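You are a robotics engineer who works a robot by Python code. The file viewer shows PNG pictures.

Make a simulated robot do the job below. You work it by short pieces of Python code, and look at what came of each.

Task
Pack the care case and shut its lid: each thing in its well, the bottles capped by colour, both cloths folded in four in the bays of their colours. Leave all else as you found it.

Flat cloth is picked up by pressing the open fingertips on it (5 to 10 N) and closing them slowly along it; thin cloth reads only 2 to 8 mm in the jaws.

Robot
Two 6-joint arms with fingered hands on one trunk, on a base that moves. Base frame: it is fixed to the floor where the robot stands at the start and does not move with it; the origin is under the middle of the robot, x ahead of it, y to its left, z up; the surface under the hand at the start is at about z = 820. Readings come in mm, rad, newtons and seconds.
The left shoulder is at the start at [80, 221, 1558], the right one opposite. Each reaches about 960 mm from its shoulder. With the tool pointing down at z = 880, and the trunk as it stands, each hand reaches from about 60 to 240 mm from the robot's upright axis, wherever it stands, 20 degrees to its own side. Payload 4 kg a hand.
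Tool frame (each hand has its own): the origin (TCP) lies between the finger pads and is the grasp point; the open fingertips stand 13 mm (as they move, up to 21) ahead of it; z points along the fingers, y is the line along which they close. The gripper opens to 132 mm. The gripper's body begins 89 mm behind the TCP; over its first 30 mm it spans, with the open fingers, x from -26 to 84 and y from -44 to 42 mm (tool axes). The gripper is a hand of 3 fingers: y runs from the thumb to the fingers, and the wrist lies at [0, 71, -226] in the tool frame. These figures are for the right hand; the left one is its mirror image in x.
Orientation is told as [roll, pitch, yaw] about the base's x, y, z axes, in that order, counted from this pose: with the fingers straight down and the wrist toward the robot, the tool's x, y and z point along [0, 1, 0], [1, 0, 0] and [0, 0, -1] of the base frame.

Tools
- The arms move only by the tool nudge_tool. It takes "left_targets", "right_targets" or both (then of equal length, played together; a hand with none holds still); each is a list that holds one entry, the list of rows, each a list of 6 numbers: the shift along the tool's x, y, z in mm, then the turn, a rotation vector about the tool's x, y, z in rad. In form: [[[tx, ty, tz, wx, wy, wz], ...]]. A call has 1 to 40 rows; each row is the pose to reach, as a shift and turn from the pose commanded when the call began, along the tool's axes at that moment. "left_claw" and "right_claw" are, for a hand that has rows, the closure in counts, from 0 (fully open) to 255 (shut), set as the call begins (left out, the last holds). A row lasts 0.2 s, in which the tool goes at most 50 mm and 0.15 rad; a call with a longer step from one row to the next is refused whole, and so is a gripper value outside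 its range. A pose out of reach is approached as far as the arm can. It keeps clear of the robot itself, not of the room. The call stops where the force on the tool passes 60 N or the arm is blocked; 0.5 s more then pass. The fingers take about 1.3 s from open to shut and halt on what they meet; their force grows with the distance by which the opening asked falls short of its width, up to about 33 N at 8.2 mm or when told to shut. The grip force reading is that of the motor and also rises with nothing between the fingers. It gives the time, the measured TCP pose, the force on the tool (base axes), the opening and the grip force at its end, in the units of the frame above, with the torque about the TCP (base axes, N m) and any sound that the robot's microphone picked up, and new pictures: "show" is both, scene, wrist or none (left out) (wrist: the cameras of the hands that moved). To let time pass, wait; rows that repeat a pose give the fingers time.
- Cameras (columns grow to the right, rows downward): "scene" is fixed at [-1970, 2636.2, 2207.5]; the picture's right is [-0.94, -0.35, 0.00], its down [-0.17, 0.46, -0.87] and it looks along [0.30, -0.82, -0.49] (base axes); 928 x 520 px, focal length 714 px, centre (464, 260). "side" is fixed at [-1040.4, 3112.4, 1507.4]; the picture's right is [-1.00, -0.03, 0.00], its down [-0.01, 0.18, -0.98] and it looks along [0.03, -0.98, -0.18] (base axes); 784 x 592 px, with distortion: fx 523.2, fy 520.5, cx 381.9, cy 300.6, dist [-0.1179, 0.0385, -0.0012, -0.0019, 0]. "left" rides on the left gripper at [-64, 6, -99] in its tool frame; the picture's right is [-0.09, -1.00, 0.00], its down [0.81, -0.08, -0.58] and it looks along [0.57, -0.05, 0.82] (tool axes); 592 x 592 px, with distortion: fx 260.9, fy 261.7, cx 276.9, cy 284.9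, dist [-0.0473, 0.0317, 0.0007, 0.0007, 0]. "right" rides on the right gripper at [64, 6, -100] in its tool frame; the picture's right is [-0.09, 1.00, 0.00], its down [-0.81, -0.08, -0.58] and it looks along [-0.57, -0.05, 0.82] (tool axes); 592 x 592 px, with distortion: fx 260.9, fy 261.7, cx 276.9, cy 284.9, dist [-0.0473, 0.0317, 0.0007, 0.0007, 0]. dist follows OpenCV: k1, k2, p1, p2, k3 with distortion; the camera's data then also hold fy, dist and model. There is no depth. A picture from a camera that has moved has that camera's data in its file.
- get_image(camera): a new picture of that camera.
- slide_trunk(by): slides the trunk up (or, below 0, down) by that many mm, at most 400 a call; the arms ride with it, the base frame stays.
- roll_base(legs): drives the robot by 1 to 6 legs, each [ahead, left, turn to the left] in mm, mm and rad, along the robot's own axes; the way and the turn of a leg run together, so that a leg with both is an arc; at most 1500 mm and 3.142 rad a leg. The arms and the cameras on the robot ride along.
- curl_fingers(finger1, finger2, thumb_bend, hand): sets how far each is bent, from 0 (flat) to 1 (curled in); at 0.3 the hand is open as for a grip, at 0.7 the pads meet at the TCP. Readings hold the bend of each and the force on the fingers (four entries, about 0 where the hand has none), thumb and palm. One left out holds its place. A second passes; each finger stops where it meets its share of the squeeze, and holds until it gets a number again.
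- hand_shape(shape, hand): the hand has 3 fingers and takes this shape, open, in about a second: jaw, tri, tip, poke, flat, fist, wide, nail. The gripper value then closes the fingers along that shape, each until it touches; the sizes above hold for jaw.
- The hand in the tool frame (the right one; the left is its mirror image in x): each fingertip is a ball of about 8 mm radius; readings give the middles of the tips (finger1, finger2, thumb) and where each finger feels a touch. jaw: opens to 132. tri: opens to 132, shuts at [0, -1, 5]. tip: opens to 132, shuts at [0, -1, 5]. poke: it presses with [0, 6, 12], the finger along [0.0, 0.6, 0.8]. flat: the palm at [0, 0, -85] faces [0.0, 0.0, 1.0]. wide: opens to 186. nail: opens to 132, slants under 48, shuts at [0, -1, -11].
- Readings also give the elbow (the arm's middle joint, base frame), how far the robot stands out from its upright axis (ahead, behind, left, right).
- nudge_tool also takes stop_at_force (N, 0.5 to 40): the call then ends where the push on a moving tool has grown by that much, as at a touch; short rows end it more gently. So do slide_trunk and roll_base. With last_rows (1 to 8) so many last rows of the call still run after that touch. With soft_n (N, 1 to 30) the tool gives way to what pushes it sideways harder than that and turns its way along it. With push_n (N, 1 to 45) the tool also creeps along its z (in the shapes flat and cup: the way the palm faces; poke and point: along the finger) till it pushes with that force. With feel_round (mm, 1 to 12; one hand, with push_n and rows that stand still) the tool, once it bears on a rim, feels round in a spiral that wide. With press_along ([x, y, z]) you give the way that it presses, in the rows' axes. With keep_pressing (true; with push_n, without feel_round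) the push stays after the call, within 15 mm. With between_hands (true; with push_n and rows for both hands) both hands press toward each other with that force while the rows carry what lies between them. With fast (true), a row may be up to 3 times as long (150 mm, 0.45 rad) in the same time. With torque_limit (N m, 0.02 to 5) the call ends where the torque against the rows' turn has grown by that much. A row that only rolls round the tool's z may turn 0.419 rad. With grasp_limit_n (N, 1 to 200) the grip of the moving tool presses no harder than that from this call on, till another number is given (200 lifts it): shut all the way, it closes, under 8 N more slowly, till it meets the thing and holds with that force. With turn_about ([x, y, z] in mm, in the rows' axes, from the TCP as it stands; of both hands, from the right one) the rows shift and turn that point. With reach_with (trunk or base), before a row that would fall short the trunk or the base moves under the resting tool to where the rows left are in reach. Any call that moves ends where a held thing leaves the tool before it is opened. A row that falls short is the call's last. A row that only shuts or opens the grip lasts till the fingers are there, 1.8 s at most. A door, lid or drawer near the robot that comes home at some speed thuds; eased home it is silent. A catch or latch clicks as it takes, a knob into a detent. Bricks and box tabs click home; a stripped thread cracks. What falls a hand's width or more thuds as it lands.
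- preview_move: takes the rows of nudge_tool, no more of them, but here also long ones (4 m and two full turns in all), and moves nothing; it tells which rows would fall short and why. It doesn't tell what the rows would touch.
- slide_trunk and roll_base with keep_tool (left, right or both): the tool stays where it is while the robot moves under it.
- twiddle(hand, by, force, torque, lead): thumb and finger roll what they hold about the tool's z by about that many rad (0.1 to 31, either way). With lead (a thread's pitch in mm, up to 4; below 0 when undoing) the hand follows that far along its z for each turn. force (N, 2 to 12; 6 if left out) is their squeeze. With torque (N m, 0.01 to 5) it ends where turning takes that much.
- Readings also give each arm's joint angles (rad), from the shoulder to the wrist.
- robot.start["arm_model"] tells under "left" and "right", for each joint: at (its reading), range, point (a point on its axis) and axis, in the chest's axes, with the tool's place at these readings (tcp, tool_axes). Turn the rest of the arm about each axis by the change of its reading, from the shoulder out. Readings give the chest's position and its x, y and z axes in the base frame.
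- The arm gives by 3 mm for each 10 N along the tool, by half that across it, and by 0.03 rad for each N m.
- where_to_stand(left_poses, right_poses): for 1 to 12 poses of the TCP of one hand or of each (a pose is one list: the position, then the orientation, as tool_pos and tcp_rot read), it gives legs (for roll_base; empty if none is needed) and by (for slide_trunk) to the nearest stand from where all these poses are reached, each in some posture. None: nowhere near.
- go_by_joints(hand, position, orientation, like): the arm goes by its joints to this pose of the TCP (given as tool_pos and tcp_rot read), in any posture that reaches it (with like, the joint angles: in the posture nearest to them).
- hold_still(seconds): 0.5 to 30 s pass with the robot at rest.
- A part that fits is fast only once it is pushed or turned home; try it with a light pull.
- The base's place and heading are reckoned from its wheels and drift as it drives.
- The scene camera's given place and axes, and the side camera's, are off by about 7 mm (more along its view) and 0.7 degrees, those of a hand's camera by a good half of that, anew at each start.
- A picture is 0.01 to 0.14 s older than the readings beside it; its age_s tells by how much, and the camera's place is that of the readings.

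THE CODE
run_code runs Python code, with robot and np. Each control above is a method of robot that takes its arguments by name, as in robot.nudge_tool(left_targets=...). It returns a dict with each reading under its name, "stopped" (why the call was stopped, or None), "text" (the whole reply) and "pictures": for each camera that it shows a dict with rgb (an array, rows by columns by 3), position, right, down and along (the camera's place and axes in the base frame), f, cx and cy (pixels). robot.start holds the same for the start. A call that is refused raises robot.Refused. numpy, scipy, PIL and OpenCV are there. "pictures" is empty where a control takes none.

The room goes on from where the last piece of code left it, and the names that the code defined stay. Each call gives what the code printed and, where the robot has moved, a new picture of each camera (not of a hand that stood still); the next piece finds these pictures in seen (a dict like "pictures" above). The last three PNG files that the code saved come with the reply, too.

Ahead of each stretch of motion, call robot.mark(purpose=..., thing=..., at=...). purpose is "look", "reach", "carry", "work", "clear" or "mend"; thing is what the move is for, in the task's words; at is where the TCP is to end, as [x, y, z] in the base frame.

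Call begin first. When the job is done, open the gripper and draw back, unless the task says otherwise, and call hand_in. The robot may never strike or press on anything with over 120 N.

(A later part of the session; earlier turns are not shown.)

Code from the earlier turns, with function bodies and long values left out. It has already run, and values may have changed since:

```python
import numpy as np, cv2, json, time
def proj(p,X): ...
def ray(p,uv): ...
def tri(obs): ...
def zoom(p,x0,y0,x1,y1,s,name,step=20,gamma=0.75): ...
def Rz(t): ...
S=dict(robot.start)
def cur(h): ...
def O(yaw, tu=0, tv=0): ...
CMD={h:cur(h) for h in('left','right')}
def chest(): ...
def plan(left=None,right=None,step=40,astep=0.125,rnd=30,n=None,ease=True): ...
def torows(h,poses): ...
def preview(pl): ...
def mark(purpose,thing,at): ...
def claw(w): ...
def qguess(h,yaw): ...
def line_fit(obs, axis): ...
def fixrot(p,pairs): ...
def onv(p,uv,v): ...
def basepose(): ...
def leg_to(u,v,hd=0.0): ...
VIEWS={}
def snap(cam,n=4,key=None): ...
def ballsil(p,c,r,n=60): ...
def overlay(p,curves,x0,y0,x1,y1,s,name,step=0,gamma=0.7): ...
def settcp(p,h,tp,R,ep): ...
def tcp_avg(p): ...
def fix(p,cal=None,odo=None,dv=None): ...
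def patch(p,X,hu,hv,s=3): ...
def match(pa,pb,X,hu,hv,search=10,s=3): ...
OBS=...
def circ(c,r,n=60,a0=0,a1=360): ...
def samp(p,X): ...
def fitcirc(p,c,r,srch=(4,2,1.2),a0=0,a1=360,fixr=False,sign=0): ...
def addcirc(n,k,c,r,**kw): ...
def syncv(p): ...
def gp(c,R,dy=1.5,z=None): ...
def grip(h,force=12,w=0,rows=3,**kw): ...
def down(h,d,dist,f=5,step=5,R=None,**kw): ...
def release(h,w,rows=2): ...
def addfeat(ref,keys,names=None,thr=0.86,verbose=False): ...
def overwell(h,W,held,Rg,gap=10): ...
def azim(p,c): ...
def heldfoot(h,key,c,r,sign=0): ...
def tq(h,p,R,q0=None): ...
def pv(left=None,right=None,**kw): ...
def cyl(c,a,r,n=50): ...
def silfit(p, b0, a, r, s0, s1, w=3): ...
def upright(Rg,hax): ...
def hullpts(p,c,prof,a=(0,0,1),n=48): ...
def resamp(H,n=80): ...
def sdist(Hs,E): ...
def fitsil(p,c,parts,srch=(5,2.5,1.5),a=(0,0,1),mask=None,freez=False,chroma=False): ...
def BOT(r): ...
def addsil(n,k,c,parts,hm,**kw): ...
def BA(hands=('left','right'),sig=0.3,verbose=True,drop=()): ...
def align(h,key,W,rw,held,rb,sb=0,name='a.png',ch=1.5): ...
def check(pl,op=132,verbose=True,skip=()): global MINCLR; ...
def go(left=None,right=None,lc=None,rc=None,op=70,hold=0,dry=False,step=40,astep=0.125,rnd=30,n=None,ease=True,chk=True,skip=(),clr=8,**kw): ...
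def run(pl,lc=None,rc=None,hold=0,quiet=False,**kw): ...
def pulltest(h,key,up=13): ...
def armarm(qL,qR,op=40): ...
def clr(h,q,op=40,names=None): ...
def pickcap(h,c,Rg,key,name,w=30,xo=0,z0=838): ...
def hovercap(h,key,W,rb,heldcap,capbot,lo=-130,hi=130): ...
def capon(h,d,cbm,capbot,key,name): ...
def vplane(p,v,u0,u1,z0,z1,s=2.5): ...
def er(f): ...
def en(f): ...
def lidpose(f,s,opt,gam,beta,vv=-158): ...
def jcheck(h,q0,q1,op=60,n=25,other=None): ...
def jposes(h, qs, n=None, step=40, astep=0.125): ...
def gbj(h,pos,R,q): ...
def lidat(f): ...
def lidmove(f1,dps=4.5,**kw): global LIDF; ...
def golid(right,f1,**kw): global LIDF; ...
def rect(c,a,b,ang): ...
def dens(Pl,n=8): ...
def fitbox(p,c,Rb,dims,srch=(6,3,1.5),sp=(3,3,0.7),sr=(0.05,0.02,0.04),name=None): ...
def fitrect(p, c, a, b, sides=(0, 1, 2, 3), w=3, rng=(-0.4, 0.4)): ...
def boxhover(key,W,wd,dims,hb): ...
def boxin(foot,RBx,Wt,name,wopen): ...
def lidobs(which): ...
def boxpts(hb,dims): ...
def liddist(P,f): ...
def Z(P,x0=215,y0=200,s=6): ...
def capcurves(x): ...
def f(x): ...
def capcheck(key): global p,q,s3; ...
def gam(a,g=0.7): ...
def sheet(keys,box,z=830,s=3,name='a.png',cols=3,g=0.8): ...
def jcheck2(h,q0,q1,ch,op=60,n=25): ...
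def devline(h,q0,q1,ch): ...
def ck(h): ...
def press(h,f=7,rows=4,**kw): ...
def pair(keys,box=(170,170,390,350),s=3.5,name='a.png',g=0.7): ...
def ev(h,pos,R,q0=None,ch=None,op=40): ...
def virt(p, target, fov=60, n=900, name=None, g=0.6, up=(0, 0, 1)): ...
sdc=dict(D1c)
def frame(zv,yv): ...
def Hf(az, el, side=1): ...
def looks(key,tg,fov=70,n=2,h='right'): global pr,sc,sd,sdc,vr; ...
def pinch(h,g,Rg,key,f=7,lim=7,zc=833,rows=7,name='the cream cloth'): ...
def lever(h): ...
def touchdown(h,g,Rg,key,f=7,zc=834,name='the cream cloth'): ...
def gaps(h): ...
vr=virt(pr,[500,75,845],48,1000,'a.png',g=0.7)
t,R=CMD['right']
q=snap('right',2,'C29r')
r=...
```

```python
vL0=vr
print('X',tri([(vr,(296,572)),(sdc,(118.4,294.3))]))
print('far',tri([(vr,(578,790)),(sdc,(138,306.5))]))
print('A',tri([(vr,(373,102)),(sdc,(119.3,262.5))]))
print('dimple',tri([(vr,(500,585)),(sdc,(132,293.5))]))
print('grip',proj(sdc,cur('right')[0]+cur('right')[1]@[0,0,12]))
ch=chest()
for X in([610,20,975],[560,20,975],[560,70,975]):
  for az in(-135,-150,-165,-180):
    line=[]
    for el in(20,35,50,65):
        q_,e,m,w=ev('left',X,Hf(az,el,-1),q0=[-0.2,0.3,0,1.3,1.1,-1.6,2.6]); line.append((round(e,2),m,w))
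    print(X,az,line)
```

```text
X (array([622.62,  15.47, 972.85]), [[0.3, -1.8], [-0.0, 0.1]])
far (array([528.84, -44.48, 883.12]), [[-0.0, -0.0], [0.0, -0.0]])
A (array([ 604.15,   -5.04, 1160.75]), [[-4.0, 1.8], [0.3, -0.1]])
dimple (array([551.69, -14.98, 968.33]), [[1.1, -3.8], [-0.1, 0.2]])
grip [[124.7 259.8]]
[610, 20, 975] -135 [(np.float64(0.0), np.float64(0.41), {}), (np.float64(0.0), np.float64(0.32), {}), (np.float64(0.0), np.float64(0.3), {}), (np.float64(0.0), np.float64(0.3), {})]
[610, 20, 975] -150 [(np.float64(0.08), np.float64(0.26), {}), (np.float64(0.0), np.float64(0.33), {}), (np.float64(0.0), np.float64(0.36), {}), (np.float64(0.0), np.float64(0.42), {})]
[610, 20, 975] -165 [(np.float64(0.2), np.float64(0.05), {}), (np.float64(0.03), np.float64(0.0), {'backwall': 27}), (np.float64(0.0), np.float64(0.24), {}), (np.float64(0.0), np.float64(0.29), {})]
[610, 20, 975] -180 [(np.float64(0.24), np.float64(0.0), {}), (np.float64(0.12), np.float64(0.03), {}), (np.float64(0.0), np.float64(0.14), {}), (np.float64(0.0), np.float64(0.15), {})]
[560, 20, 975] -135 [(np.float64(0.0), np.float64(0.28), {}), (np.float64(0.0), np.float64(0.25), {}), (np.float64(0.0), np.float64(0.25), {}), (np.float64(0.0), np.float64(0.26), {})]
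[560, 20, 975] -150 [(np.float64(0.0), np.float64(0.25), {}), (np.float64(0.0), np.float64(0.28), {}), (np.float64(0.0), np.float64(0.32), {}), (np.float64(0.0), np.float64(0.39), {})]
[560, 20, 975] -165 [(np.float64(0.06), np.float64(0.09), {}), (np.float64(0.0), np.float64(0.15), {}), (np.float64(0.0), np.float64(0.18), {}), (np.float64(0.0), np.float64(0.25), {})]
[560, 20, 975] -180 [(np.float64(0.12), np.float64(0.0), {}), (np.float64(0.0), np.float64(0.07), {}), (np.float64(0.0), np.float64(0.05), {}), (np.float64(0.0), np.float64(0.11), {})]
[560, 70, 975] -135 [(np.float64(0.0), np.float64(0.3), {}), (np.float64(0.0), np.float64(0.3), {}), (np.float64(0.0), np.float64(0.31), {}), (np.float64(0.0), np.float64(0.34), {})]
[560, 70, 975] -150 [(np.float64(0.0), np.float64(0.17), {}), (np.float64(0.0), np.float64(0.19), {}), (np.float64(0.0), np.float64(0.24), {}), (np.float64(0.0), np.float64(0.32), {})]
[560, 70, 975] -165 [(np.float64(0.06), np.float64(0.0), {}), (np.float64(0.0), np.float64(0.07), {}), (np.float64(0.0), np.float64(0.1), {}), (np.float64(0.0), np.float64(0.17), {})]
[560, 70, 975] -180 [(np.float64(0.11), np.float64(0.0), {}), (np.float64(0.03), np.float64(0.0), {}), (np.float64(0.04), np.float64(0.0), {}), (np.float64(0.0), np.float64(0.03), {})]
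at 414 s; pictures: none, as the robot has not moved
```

```python
OBS['hang']=([500,-130,870],[630,25,1180])
Xn=np.array([582,15,973.]); RgX=Hf(-152,35,-1); pre=Xn-RgX[:,2]*70+[10,25,0]
qe,e,m,w=ev('left',pre,RgX,q0=[-0.2,0.3,0,1.3,1.1,-1.6,2.6],op=50); print(pre,qe,e,m,w)
q0=np.array(S['left_joint angles'])
print(jcheck('left',q0,qe,50,31),devline('left',q0,qe,chest()))
for mid in([0.2,0.2,0,1.7,0.85,-1.3,-0.1],[0.3,0.1,0,1.9,0.8,-1.4,-0.1],[0.3,0.0,0,1.9,0.8,-1.6,-0.1],[0.1,0.3,0,1.8,0.8,-1.7,-0.1]):
    print(mid,jcheck('left',q0,mid,50,17),jcheck('left',mid,qe,50,17),devline('left',q0,mid,chest()),devline('left',mid,qe,chest()))
```

```text
[ 642.63   66.92 1013.15] [ 0.03  0.79  0.    0.6   1.06 -1.76  2.41] 2.120893684890086e-05 0.25 {'hang': 18}
({'bench': 63, 'backwall': 42, 'cloth2': 17, 'hang': 18}, [[515.0, 151.0, 983.0], [570.0, 108.0, 1002.0], [647.0, 104.0, 1018.0], [723.0, 121.0, 1003.0], [768.0, 137.0, 958.0], [764.0, 134.0, 914.0], [718.0, 114.0, 910.0], [663.0, 83.0, 965.0]]) (np.float64(170.7328034525547), np.float64(540.090789551739))
[0.2, 0.2, 0, 1.7, 0.85, -1.3, -0.1] ({'backwall': 60, 'hang': 58}, [[515.0, 151.0, 983.0], [576.0, 116.0, 1040.0], [652.0, 120.0, 1099.0], [728.0, 149.0, 1132.0], [790.0, 180.0, 1131.0]]) ({'backwall': 32, 'cloth2': 63, 'hang': 18}, [[790.0, 180.0, 1131.0], [811.0, 170.0, 1034.0], [776.0, 141.0, 965.0], [707.0, 103.0, 956.0], [643.0, 67.0, 1013.0]]) (np.float64(60.10583662921136), np.float64(346.00603782932035)) (np.float64(123.66838311752106), np.float64(362.73888752701146))
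[0.3, 0.1, 0, 1.9, 0.8, -1.4, -0.1] ({'hang': 68}, [[515.0, 151.0, 983.0], [566.0, 124.0, 1047.0], [630.0, 137.0, 1110.0], [694.0, 178.0, 1147.0], [741.0, 225.0, 1150.0]]) ({'backwall': 42, 'cloth2': 64, 'hang': 18}, [[741.0, 225.0, 1150.0], [780.0, 213.0, 1046.0], [761.0, 173.0, 970.0], [703.0, 120.0, 957.0], [643.0, 67.0, 1013.0]]) (np.float64(66.28007411004795), np.float64(331.29439249992737)) (np.float64(133.12670408660244), np.float64(386.4406070073628))
[0.3, 0.0, 0, 1.9, 0.8, -1.6, -0.1] ({'hang': 60}, [[515.0, 151.0, 983.0], [547.0, 117.0, 1033.0], [596.0, 122.0, 1077.0], [647.0, 153.0, 1089.0], [678.0, 190.0, 1067.0]]) ({'backwall': 42, 'cloth2': 45, 'hang': 18}, [[678.0, 190.0, 1067.0], [719.0, 190.0, 987.0], [714.0, 163.0, 937.0], [679.0, 119.0, 945.0], [643.0, 67.0, 1013.0]]) (np.float64(70.55696355976151), np.float64(254.21552758612088)) (np.float64(121.02108047498086), np.float64(303.8118337169692))
[0.1, 0.3, 0, 1.8, 0.8, -1.7, -0.1] ({'backwall': 85, 'hang': 33}, [[515.0, 151.0, 983.0], [568.0, 102.0, 1049.0], [634.0, 84.0, 1115.0], [703.0, 85.0, 1157.0], [755.0, 89.0, 1172.0]]) ({'backwall': 42, 'cloth2': 88, 'hang': 18}, [[755.0, 89.0, 1172.0], [788.0, 108.0, 1080.0], [763.0, 110.0, 1004.0], [701.0, 95.0, 979.0], [643.0, 67.0, 1013.0]]) (np.float64(44.013599394762906), np.float64(329.932417694656)) (np.float64(110.13331301750225), np.float64(329.56907926205923))
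at 414 s; pictures: none, as the robot has not moved
```

```python
def jmove(h,qs,other=None,op=50,clrmin=8,nseg=2,astep=0.135,**kw):
    wps=jposes(h,qs); pl=plan(**{h:wps},step=42,astep=astep,rnd=0); n=len(pl[h])
    if other:
        ho='right' if h=='left' else 'left'; pl[ho]=plan(**{ho:other},n=n)[ho]
    res=check(pl,op=op); qe=res[h][-1][0]
    if max(e for tr in res.values() for q,e in tr)>0.01 or MINCLR<clrmin or np.abs(qe-qs[-1]).max()>0.1: print('NOT RUN',MINCLR,qe); return None
    cuts=np.linspace(0,n,nseg+1).astype(int)
    for a,b in zip(cuts[:-1],cuts[1:]):
        seg={k:v[a:b] for k,v in pl.items()}
        r=robot.preview_move(**{k+'_targets':[torows(k,v)] for k,v in seg.items()})
        if 'short' in r['text']: print('NOT RUN',a,r['text'][:300]); return None
        r=run(seg,quiet=(b<n),**(kw if a==0 else {}))
        if r['stopped']: return None
    return r
OBS['hang']=([470,-130,870],[600,25,1180])
tR0=fix(snap('right',1,'C31r0'))['tcpc'][0]
t,R=CMD['right']; mark('reach','the cream cloth',Xn)
r=jmove('left',[q0,np.array([0.3,0.0,0,1.9,0.8,-1.6,-0.1]),qe],other=[(t+[-40,0,0],R)],lc=claw(44))
if r:
    print(S['left_joint angles'],gaps('right')); looks('C31',Xn+[-15,-5,20],fov=55,h='left')
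```

```text
left 45 rows; ikerr 0.000 margin 0.22 dq 0.13 qend [ 0.03  0.79  0.6   1.06 -1.76  2.41] {'backwall': (42, 'wrist', 44)}
right 45 rows; ikerr 0.000 margin 0.17 dq 0.02 qend [-0.59  0.26  2.32 -0.49 -1.84 -2.67] {'hang': (-9, 'fing', 0)}
NOT RUN -9.0 [ 0.03  0.79  0.    0.6   1.06 -1.76  2.41]
at 416 s; pictures: none, as the robot has not moved
```

```python
OBS['hang']=([470,-130,870],[600,25,1150])
r=jmove('left',[q0,np.array([0.3,0.0,0,1.9,0.8,-1.6,-0.1]),qe],other=[(t+[-40,0,0],R)],lc=claw(44))
if r:
    print(S['left_joint angles'],gaps('right')); looks('C31',Xn+[-15,-5,20],fov=55,h='left')
```

```text
left 45 rows; ikerr 0.000 margin 0.22 dq 0.13 qend [ 0.03  0.79  0.6   1.06 -1.76  2.41] {'backwall': (42, 'wrist', 44)}
right 45 rows; ikerr 0.000 margin 0.17 dq 0.02 qend [-0.59  0.26  2.32 -0.49 -1.84 -2.67] {'hang': (13, 'fing', 44)}
left pos [ 642.6   67.4 1007.9] rpy [ 55.1  -0.3 118.2] F [ 0.5  1.  -0.5] M [0.01 0.01 0.01] w 44.9 gf 0.0 dcmd [-0.   0.5 -5.2]
right pos [ 539.9  -46.3 1182.9] rpy [ -5.6   7.2 169.8] F [ 0.1 -0.9  0. ] M [-0.    0.02 -0.01] w 0.0 gf 6.6 dcmd [-0.1 -1.3  0.9]
[0.028, 0.757, 0.0, 0.654, 1.058, -1.768, 2.436] [ 7.4 11.3]
at 426 s; pictures: scene, right, left, side, a.png, b.png
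```

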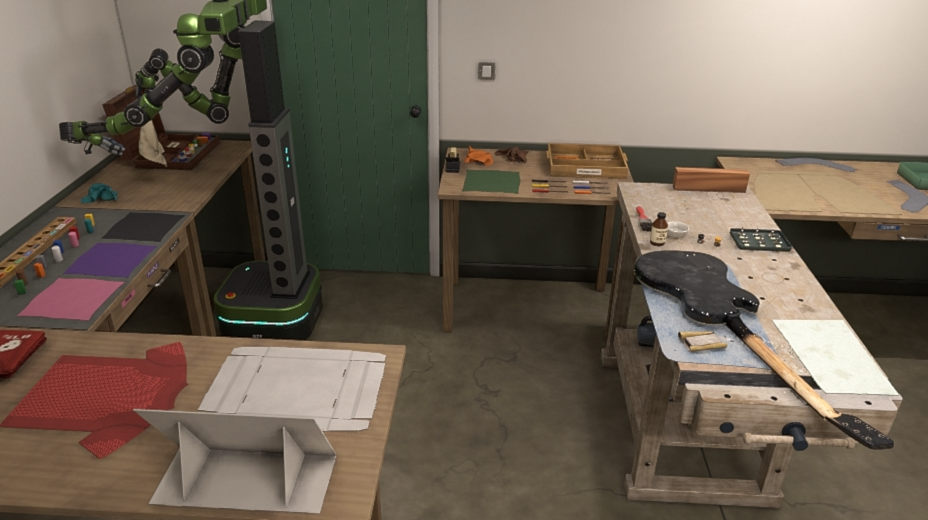

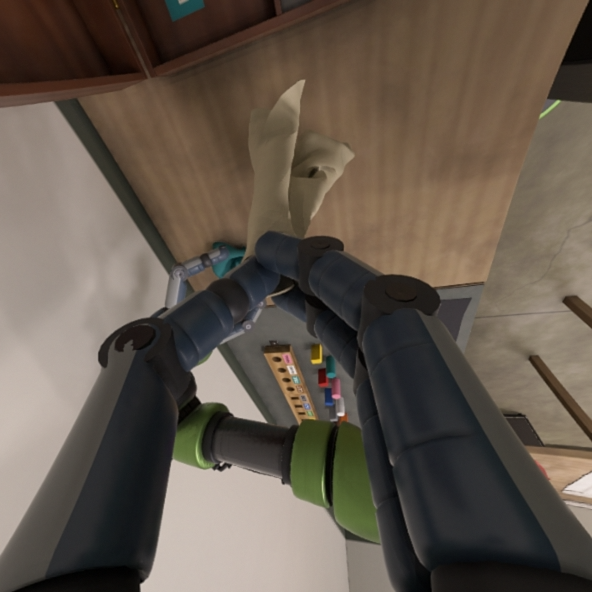

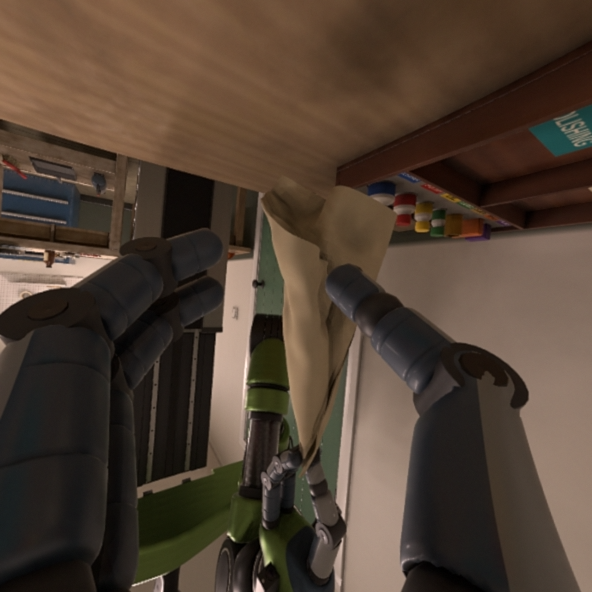

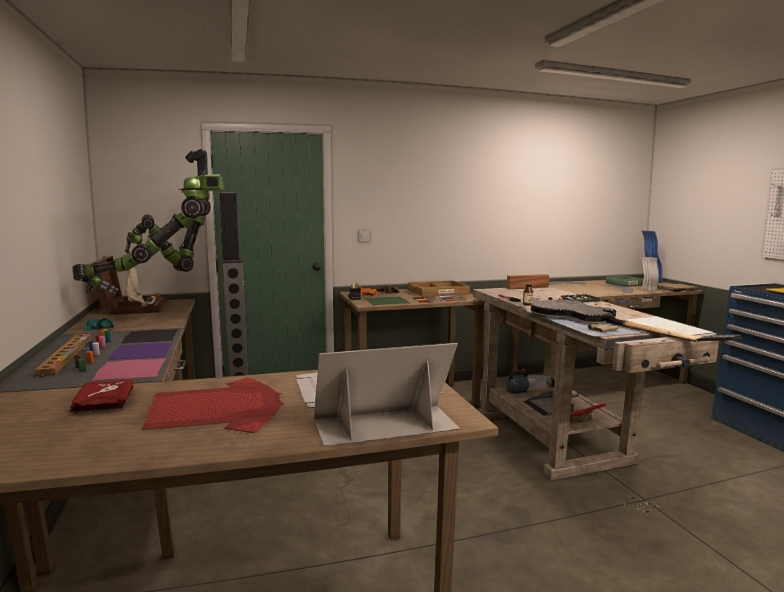

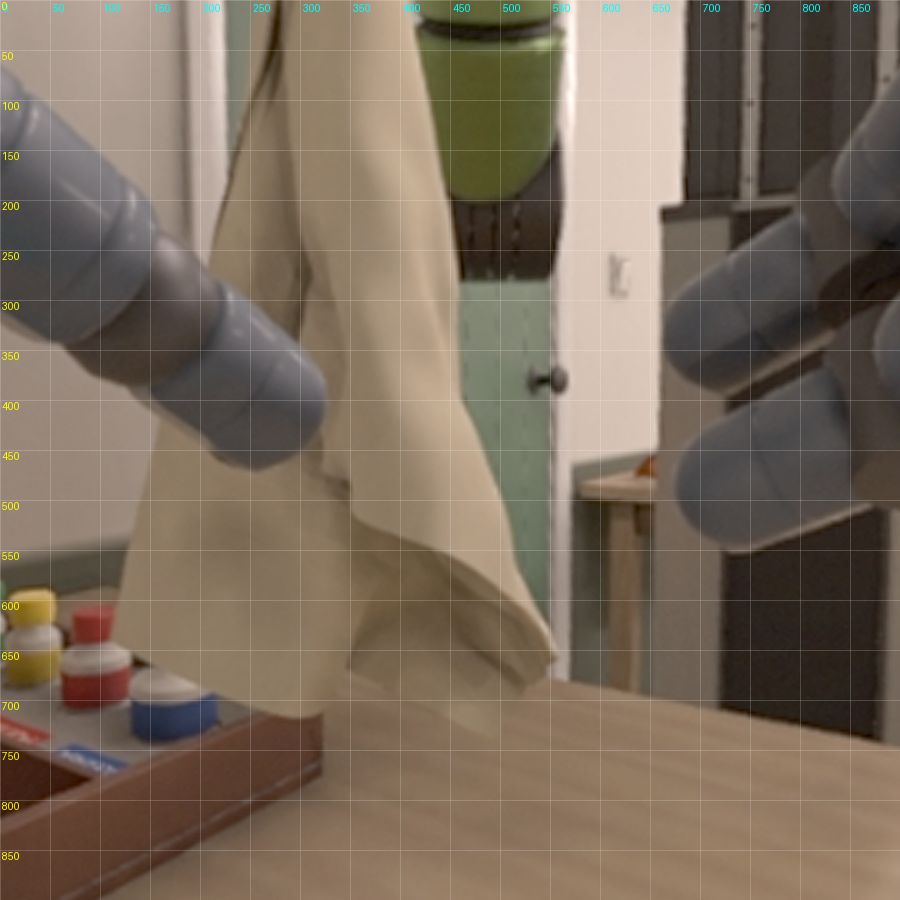

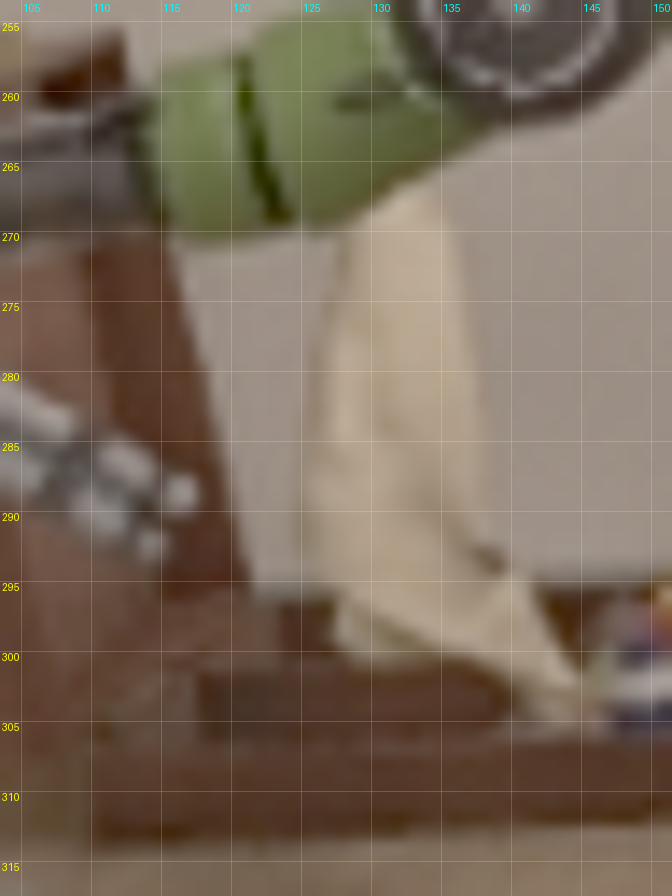

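```python
def enh(p,box,s,name,curves=(),step=0,lo=2,hi=98):
    x0,y0,x1,y1=box; a=p['rgb'][y0:y1,x0:x1].astype(float).mean(2); l,h_=np.percentile(a,[lo,hi]); g=np.clip((p['rgb'].astype(float).mean(2)-l)/(h_-l),0,1)
    q=dict(p); q['rgb']=np.repeat((255*g).astype(np.uint8)[...,None],3,2); return overlay(q,list(curves),x0,y0,x1,y1,s,name,step=step,gamma=1)
snap('left',10,'C31l'); pr=fix(VIEWS['C31l']); vr=virt(pr,Xn+[-15,-5,20],55,900)
sh=fix(snap('right',1,'C31r1'))['tcpc'][0]-tR0; print(sh)
v0=dict(vL0); v0['position']=vL0['position']+sh
d=ray(v0,(296,572))[0]; P=np.array([v0['position']+d*(v-v0['position'][1])/d[1] for v in(-20,-10,0,10,20,30)]); print(np.c_[P,proj(vr,P)].round(0))
_=enh(vr,(260,330,460,600),4,'a.png',[proj(vr,P)],step=20,lo=10,hi=97)
print('far',tri([(v0,(578,790)),(vr,(492,737))]))
```

```text
[-40.62  -0.37   0.1 ]
[[605. -20. 968. 241. 570.]
 [598. -10. 969. 295. 564.]
 [592.   0. 970. 349. 559.]
 [585.  10. 972. 404. 553.]
 [579.  20. 973. 458. 547.]
 [573.  30. 974. 513. 541.]]
far (array([485.25, -26.98, 888.92]), [[-1.0, 4.3], [-1.1, -4.6]])
at 426 s; pictures: a.png
```

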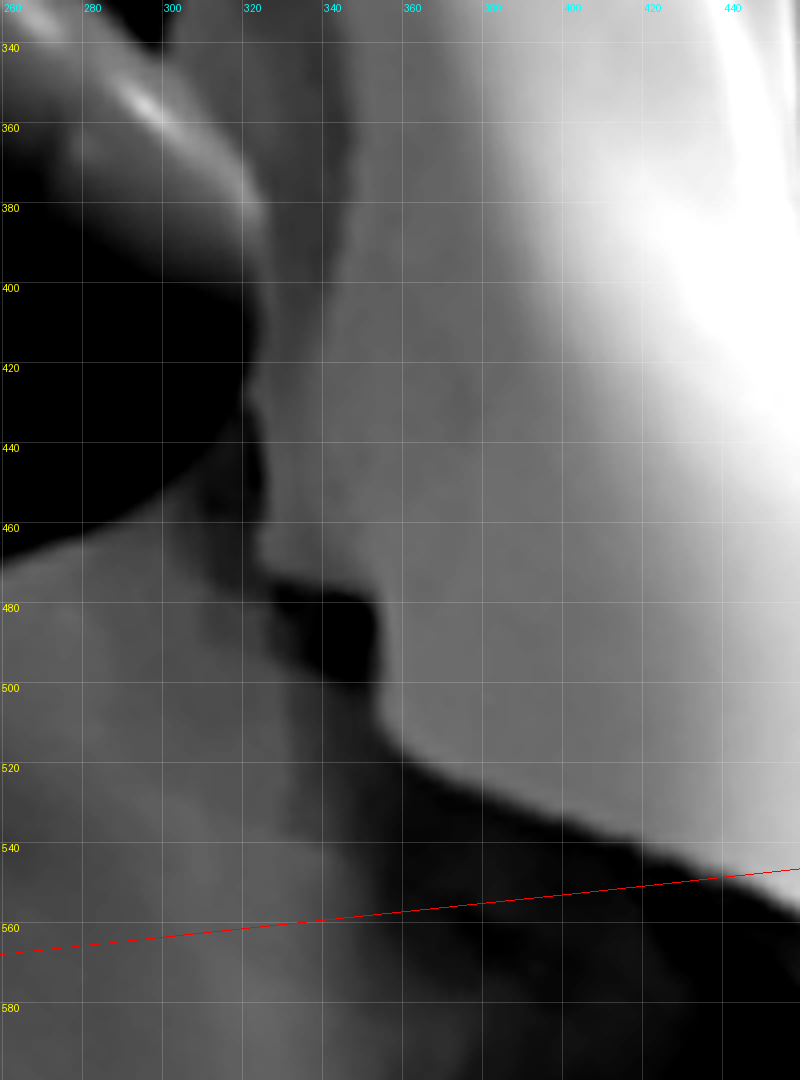

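```python
v2=virt(pr,[565,-15,1040],62,1100); _=enh(v2,(330,0,730,1100),1.5,'a.png',step=50,lo=8,hi=80)
_=zoom(pr,255,170,400,330,7,'b.png',step=10,gamma=0.8)
```

```text
at 426 s; pictures: a.png, b.png
```

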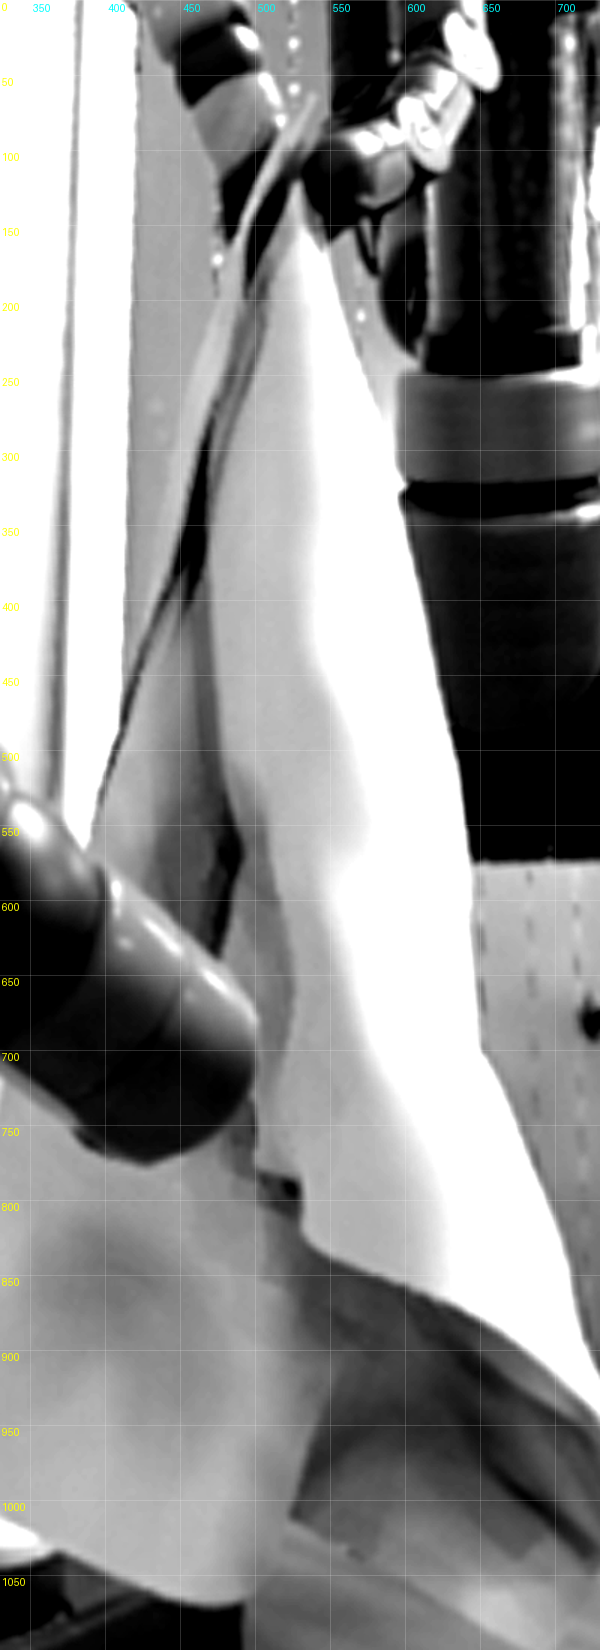

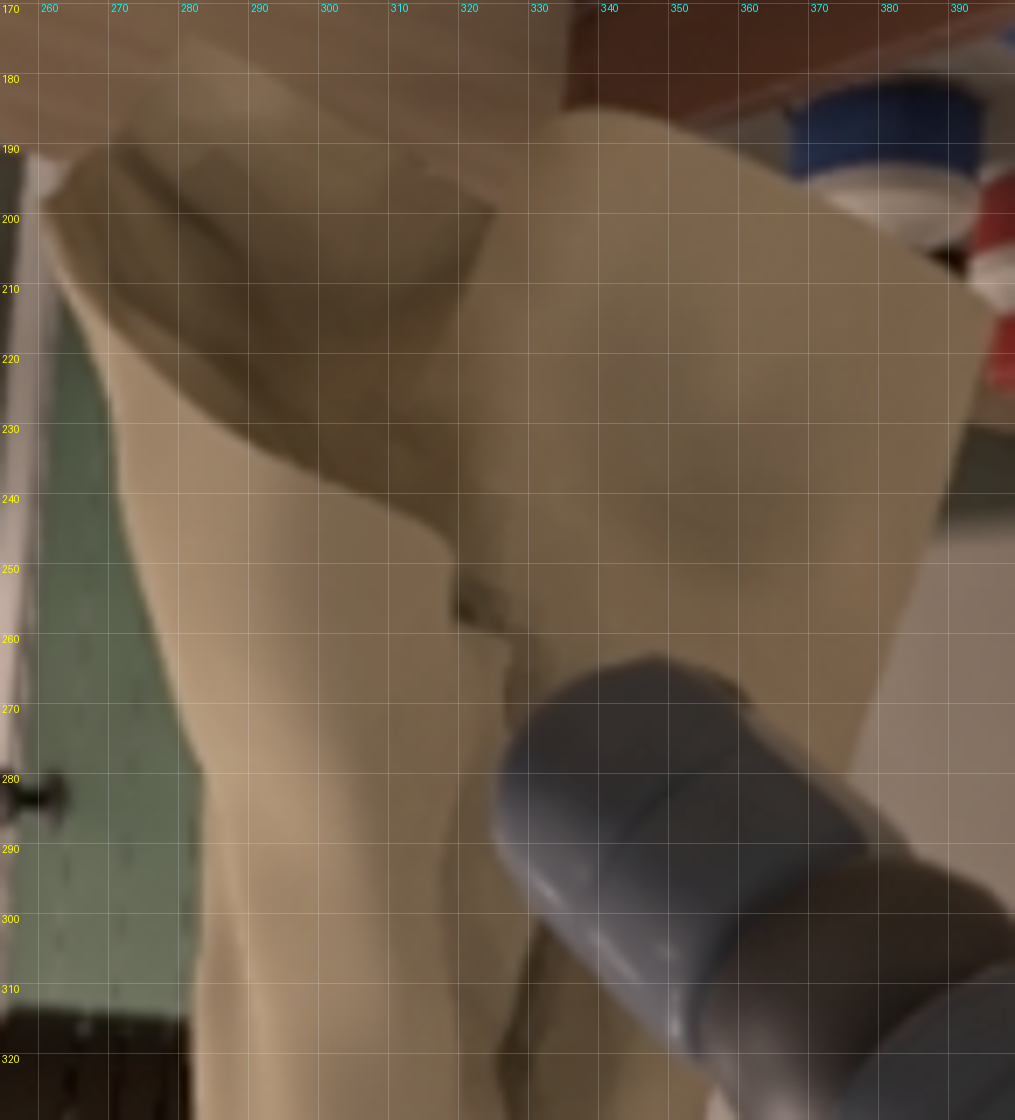

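```python
v3=virt(pr,[552,-25,1150],28,900,'a.png',g=0.6); v4=virt(dict(fix(VIEWS['C30l']),position=fix(VIEWS['C30l'])['position']+sh),[552,-25,1150],22,900,'b.png',g=0.7)
t,R=cur('right'); print(t+np.array(S['right_fingertips'])@R.T)
```

```text
[[ 538.01  -57.6  1176.51]
 [ 538.4   -32.85 1176.91]
 [ 547.18  -47.12 1178.71]]
at 426 s; pictures: a.png, b.png
```

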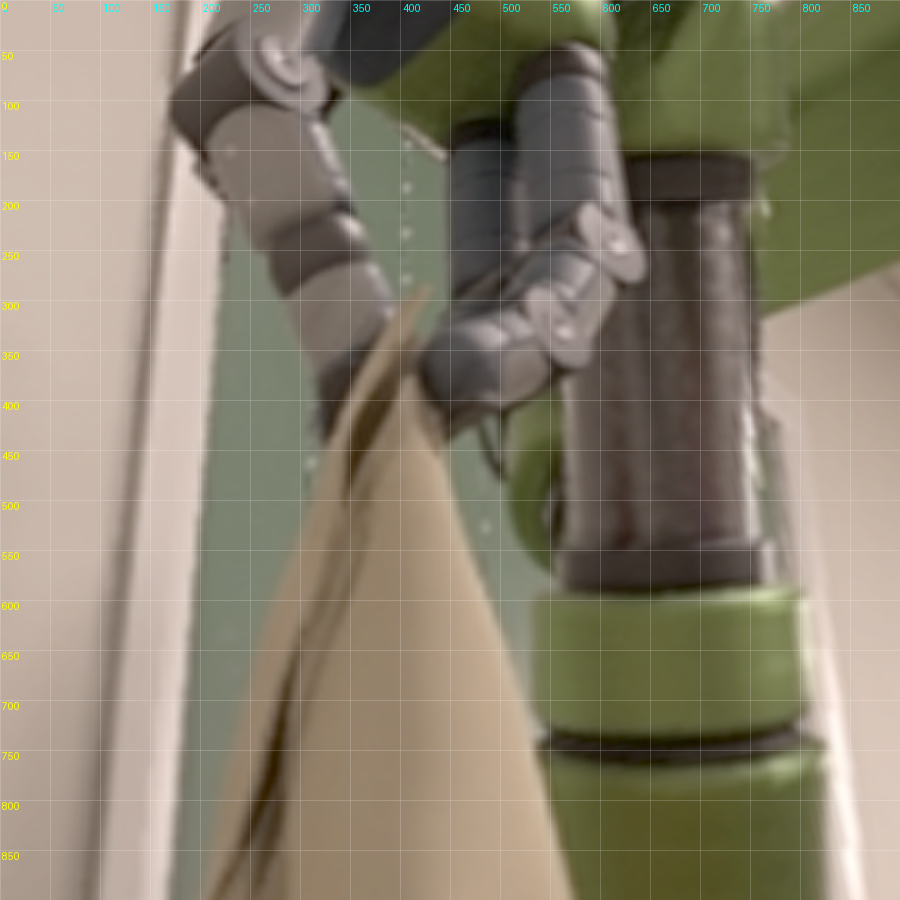

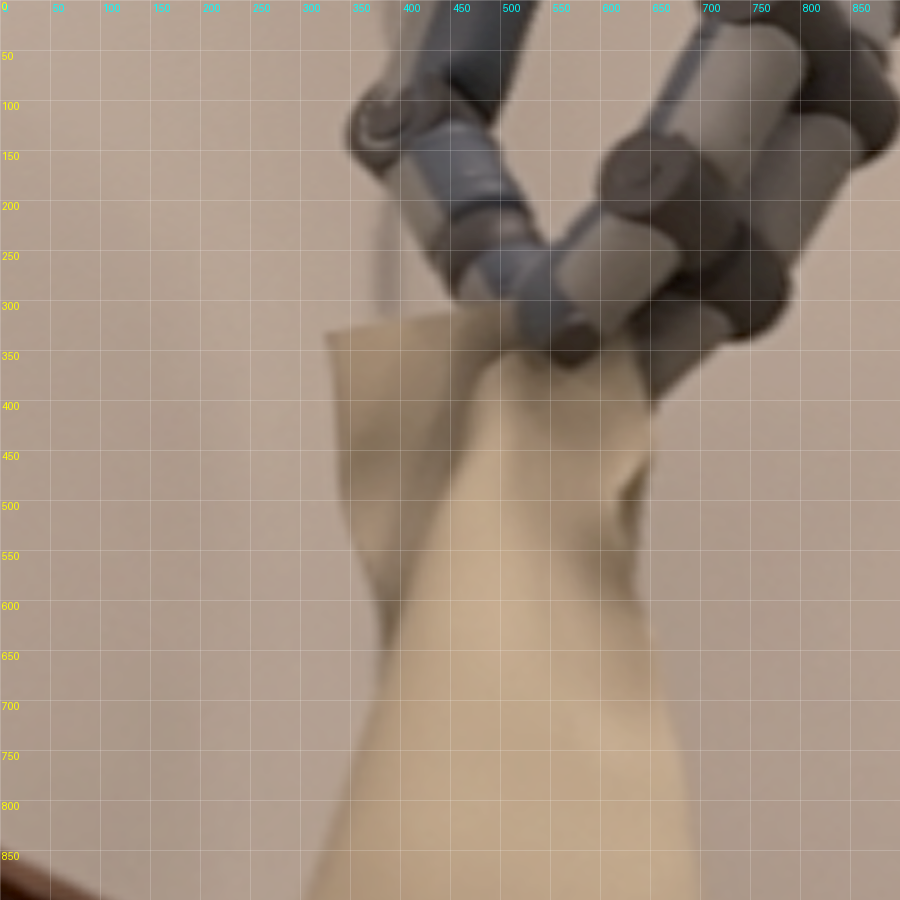

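```python
print('finger2',tri([(v3,(466,368)),(v4,(560,305))]))
for uv in((325,335),(340,500),(378,640)):
    d=ray(v4,uv)[0]; P=np.array([v4['position']+d*(v-v4['position'][1])/d[1] for v in(-50,-40,-30,-20,-10,0)]); print(uv); print(np.c_[P,proj(v3,P)].round(0))
print('A',tri([(v3,(428,287)),(v4,(325,335))]))
```

```text
finger2 (array([ 537.92,  -32.96, 1175.25]), [[-0.8, 2.4], [-1.2, -2.6]])
(325, 335)
[[ 585.  -50. 1189.  195.  203.]
 [ 580.  -40. 1183.  262.  226.]
 [ 575.  -30. 1177.  330.  250.]
 [ 570.  -20. 1170.  402.  275.]
 [ 565.  -10. 1164.  476.  301.]
 [ 560.    0. 1158.  553.  327.]]
(340, 500)
[[ 582.  -50. 1159.  197.  374.]
 [ 577.  -40. 1153.  266.  395.]
 [ 572.  -30. 1148.  338.  417.]
 [ 567.  -20. 1143.  413.  440.]
 [ 562.  -10. 1137.  490.  464.]
 [ 557.    0. 1132.  570.  488.]]
(378, 640)
[[ 575.  -50. 1134.  219.  536.]
 [ 570.  -40. 1129.  290.  555.]
 [ 565.  -30. 1125.  364.  575.]
 [ 561.  -20. 1120.  440.  595.]
 [ 556.  -10. 1116.  519.  616.]
 [ 551.    0. 1112.  601.  638.]]
A (array([ 567.96,  -16.4 , 1167.76]), [[0.4, -1.3], [0.6, 1.2]])
at 426 s; pictures: none, as the robot has not moved
```

```python
pR=fix(snap('right',2,'C32r')); print('Y',tri([(pr,(397,214)),(pR,(304.5,80))]))
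for uv in((465,400),(530,400),(600,400)):
    pass
vv=virt(dict(fix(VIEWS['C30l']),position=fix(VIEWS['C30l'])['position']+sh),[540,-35,1020],65,900)
print('neck',tri([(v2,(530,400)),(v0,(437,245))]))
OBS.pop('hang',None)
for az in(-130,-140,-152):
  for el in(15,25,35):
    q_,e,m,w=ev('left',[552,-33,1100],Hf(az,el,-1),op=60); q2,e2,m2,w2=ev('left',[570,50,1135],Hf(az,el,-1),op=20)
    print(az,el,round(e,2),m,w,round(armarm(q_,np.array(S['right_joint angles']),op=60)),'|',round(e2,2),m2,w2)
```

```text
Y (array([ 544.34, -113.5 ,  923.54]), [[-21.3, 0.0], [-19.3, -9.3]])
neck (array([ 543.3 ,  -36.02, 1098.22]), [[9.8, -37.9], [5.1, 25.7]])
-130 15 0.18 0.0 {} 70 | 0.22 0.0 {}
-130 25 0.18 0.0 {} 63 | 0.2 0.0 {}
-130 35 0.18 0.0 {} 54 | 0.17 0.0 {}
-140 15 0.1 0.0 {} 64 | 0.14 0.0 {}
-140 25 0.09 0.0 {} 58 | 0.11 0.0 {}
-140 35 0.07 0.0 {} 48 | 0.08 0.0 {}
-152 15 0.0 0.01 {} 56 | 0.04 0.0 {}
-152 25 0.0 0.02 {} 53 | 0.01 0.0 {}
-152 35 0.0 0.05 {} 43 | 0.0 0.03 {}
at 426 s; pictures: none, as the robot has not moved
```

```python
d=ray(pr,(397,214))[0]; P=np.array([pr['position']+d*s_ for s_ in np.arange(200,340,15)]); print(np.c_[P,proj(pR,P)].round(0))
_=overlay(pR,[proj(pR,P)],220,50,380,250,4.5,'a.png',step=20,gamma=0.7)
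ch2=(chest()[0]+[0,0,100],chest()[1])
print(ev('right',*CMD['right'],ch=ch2)[1:])
for az in(-135,-145,-155):
    print(az,[ev('left',[548,-35,1100],Hf(az,el,-1),ch=ch2)[1:3] for el in(20,35)],[ev('left',[570,50,1135],Hf(az,el,-1),ch=ch2)[1:3] for el in(20,35)])
```

```text
[[ 625.  -37.  954.  233.  173.]
 [ 616.  -48.  950.  237.  161.]
 [ 608.  -60.  946.  241.  147.]
 [ 600.  -72.  942.  245.  133.]
 [ 592.  -84.  938.  249.  119.]
 [ 583.  -96.  934.  253.  103.]
 [ 575. -108.  930.  258.   88.]
 [ 567. -119.  926.  263.   71.]
 [ 558. -131.  922.  268.   53.]
 [ 550. -143.  918.  273.   34.]]
(np.float64(1.3374013028722529e-06), np.float64(0.36), {})
-135 [(np.float64(1.1592925847414923e-07), np.float64(0.15)), (np.float64(3.6940158206300865e-06), np.float64(0.12))] [(np.float64(1.626912404764861e-08), np.float64(0.12)), (np.float64(4.0563808313351183e-07), np.float64(0.13))]
-145 [(np.float64(2.9412549864747405e-05), np.float64(0.24)), (np.float64(9.943390054125646e-07), np.float64(0.23))] [(np.float64(1.1864623245191513e-06), np.float64(0.18)), (np.float64(1.8404493007931187e-07), np.float64(0.2))]
-155 [(np.float64(4.3757383758288684e-05), np.float64(0.25)), (np.float64(2.1983677859316214e-07), np.float64(0.28))] [(np.float64(1.0990131410173271e-07), np.float64(0.08)), (np.float64(2.626283433119998e-05), np.float64(0.1))]
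at 426 s; pictures: a.png
```

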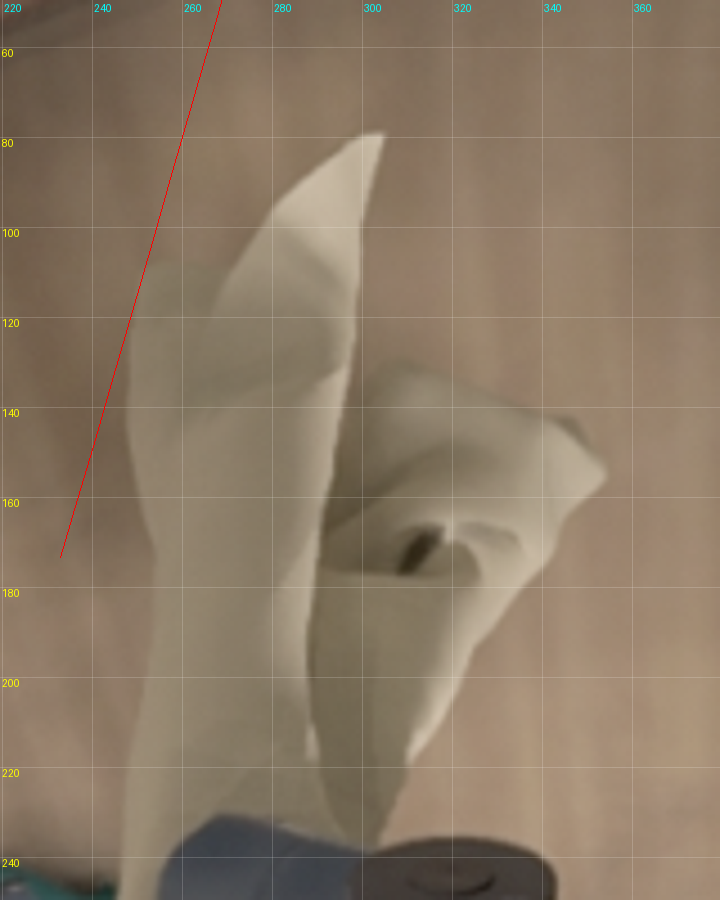

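```python
t,R=CMD['right']; pr_old=pr; TR_old=fix(snap('right',1,'C33r0'))['tcpc']
mark('carry','the cream cloth',t+[-22,80,0])
tl,Rl=CMD['left']
r=go(right=[(t+[-22,80,0],Rz(np.radians(8))@R)],left=[(tl+[0,-12,-22],Rl)],op=44,step=14,astep=0.05)
if r:
    robot.hold_still(seconds=0.6)
    print(gaps('right')); looks('C33',[555,0,965],fov=55,h='left',n=5)
```

```text
left 8 rows; ikerr 0.000 margin 0.24 dq 0.04 qend [ 0.01  0.84  0.44  1.05 -1.69  2.32] {'backwall': (42, 'wrist', 0)}
right 8 rows; ikerr 0.000 margin 0.17 dq 0.03 qend [-0.77  0.31  2.24 -0.52 -1.82 -2.63] {}
 arm-arm (77, 'upper', 'body', 7)
left pos [642.3  53.4 986.7] rpy [ 55.1  -0.3 118.2] F [ 0.  -0.5  0.9] M [-0.   -0.01 -0.04] w 44.9 gf 0.0 dcmd [-0.4 -1.6 -4.4]
right pos [ 518.6   32.8 1181.5] rpy [ -5.4   7.2 178. ] F [0.7 0.2 0.1] M [ 0.01 -0.03 -0.02] w 0.0 gf 7.1 dcmd [ 0.6 -2.2 -0.5]
[ 7.4 11.3]
at 431 s; pictures: scene, right, left, side, a.png, b.png
```

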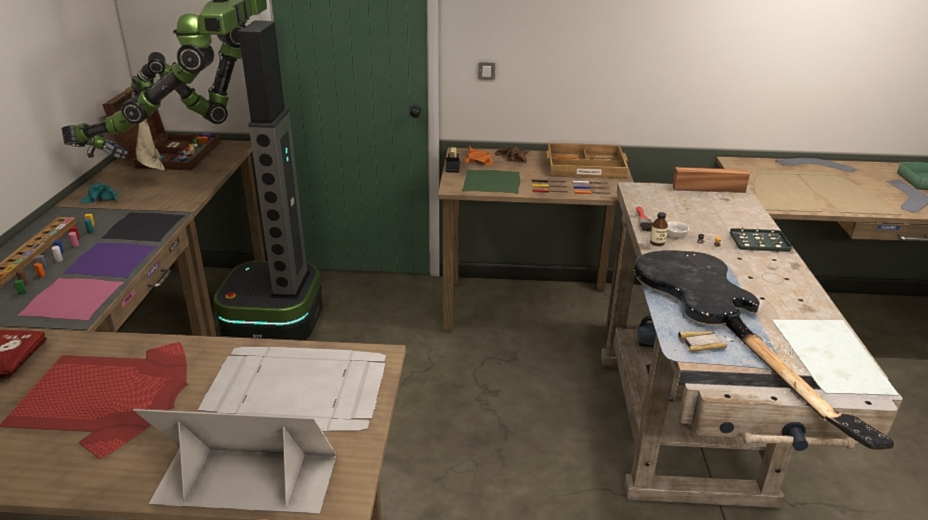

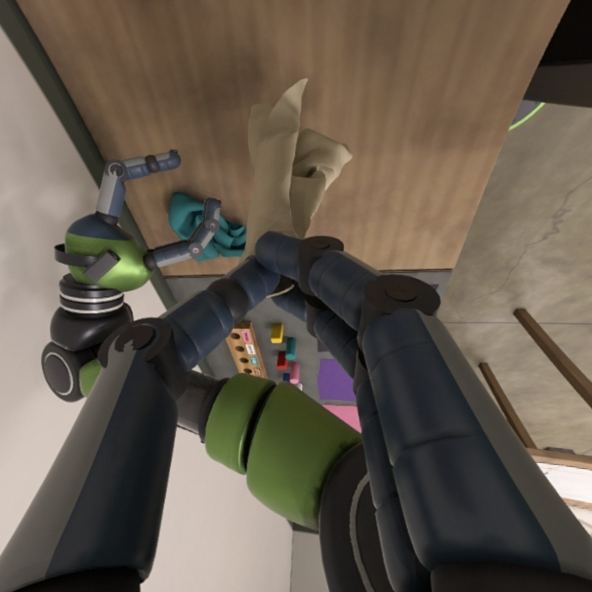

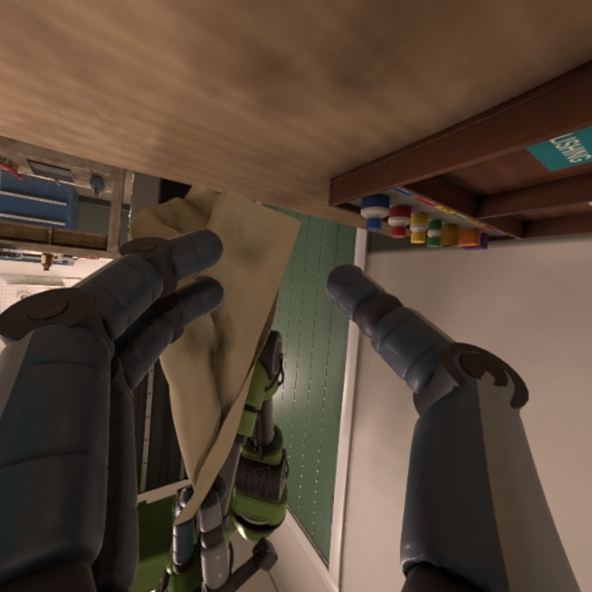

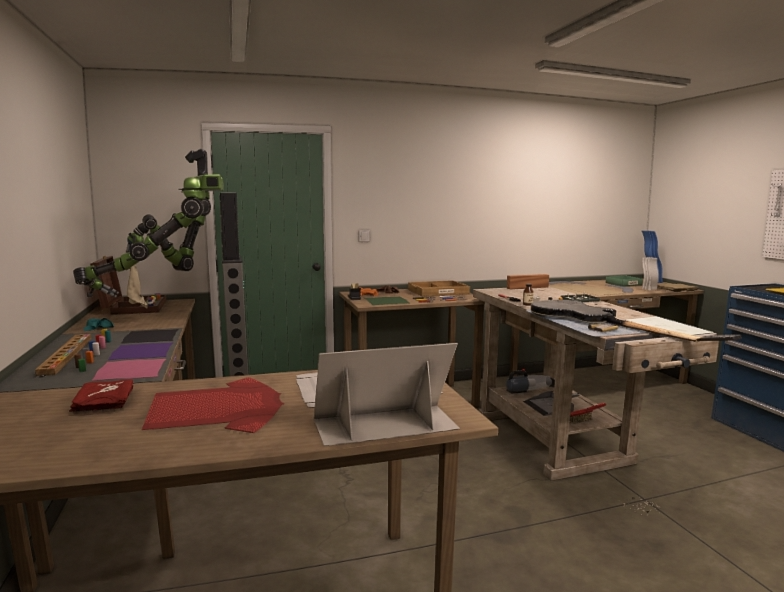

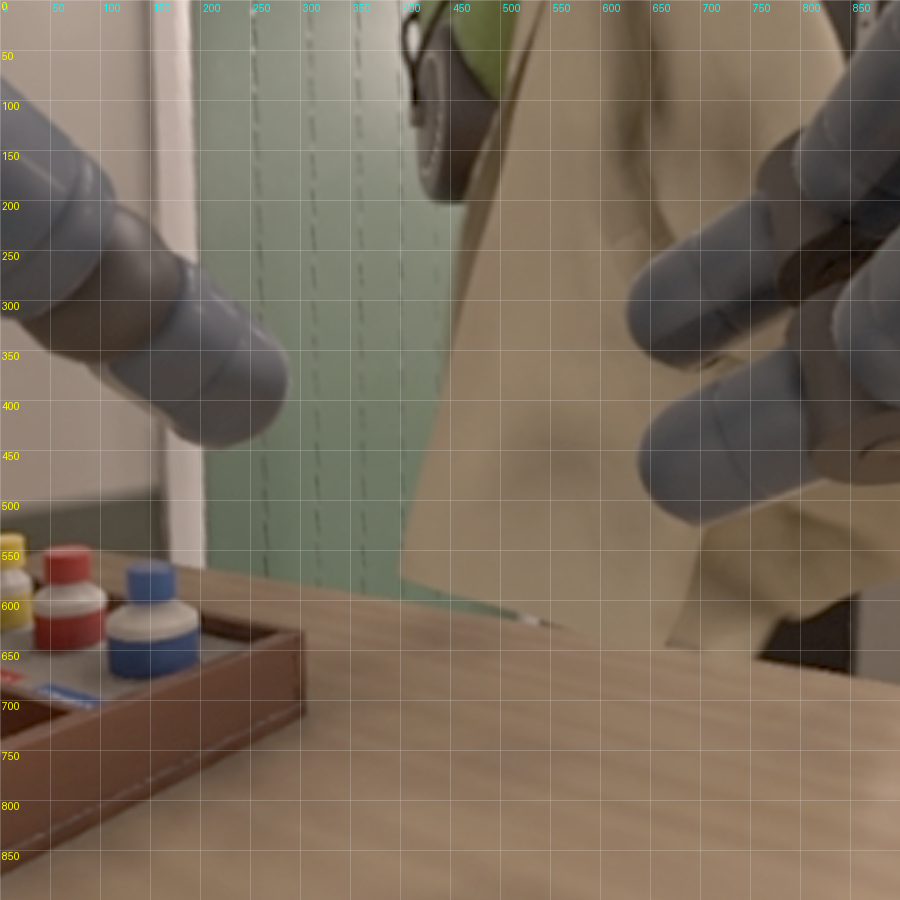

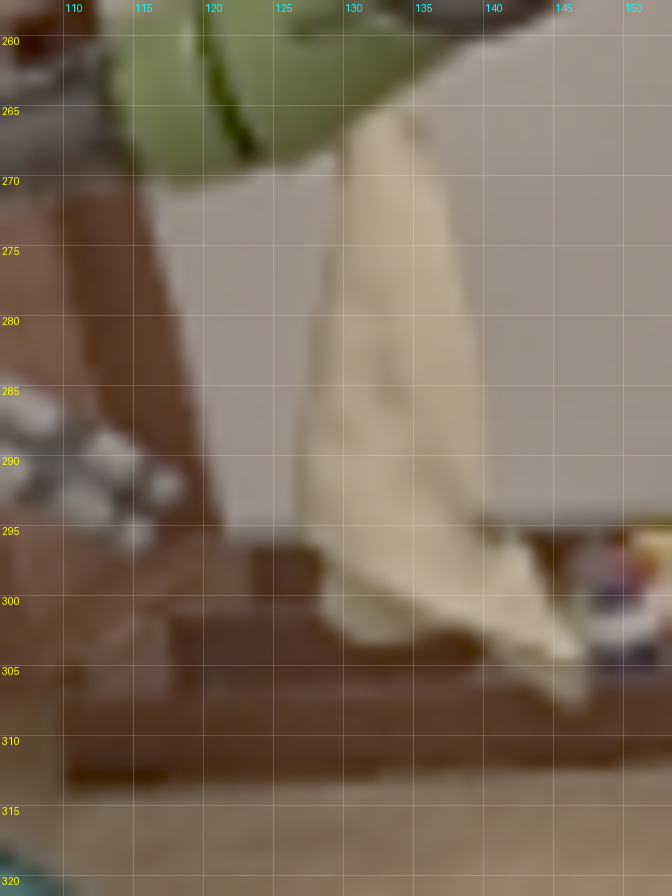

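```python
def moved(p,T0,T1):
    Q=T1[1]@T0[1].T; q=dict(p); q['position']=T1[0]+Q@(p['position']-T0[0])
    for k in('right','down','along'): q[k]=Q@p[k]
    return q
pR=fix(snap('right',3,'C33r1')); TR=pR['tcpc']; po=moved(pr_old,TR_old,TR)
print('Y',tri([(po,(397,214)),(pr,(300,222))]))
print('Y+top',tri([(po,(397,214)),(pr,(300,222)),(pR,(252,105))]))
print('lobe',tri([(po,(340,185)),(pr,(230,191))]))
print('dimple',tri([(po,(355,245)),(pr,(248,258))]))
_=zoom(pr,190,170,320,340,6,'a.png',step=10,gamma=0.7); _=zoom(pR,230,60,370,230,6,'b.png',step=10,gamma=0.8)
```

```text
Y (array([569.76,  -7.34, 935.88]), [[-0.1, 1.9], [-0.1, -2.3]])
Y+top (array([569.05,  -8.69, 935.53]), [[-0.2, 2.0], [0.8, -2.3], [0.4, 0.6]])
lobe (array([538.69,  39.7 , 915.68]), [[-0.1, 1.7], [-0.2, -2.0]])
dimple (array([548.59,  24.05, 967.38]), [[0.0, 1.0], [-0.1, -1.2]])
at 431 s; pictures: a.png, b.png
```

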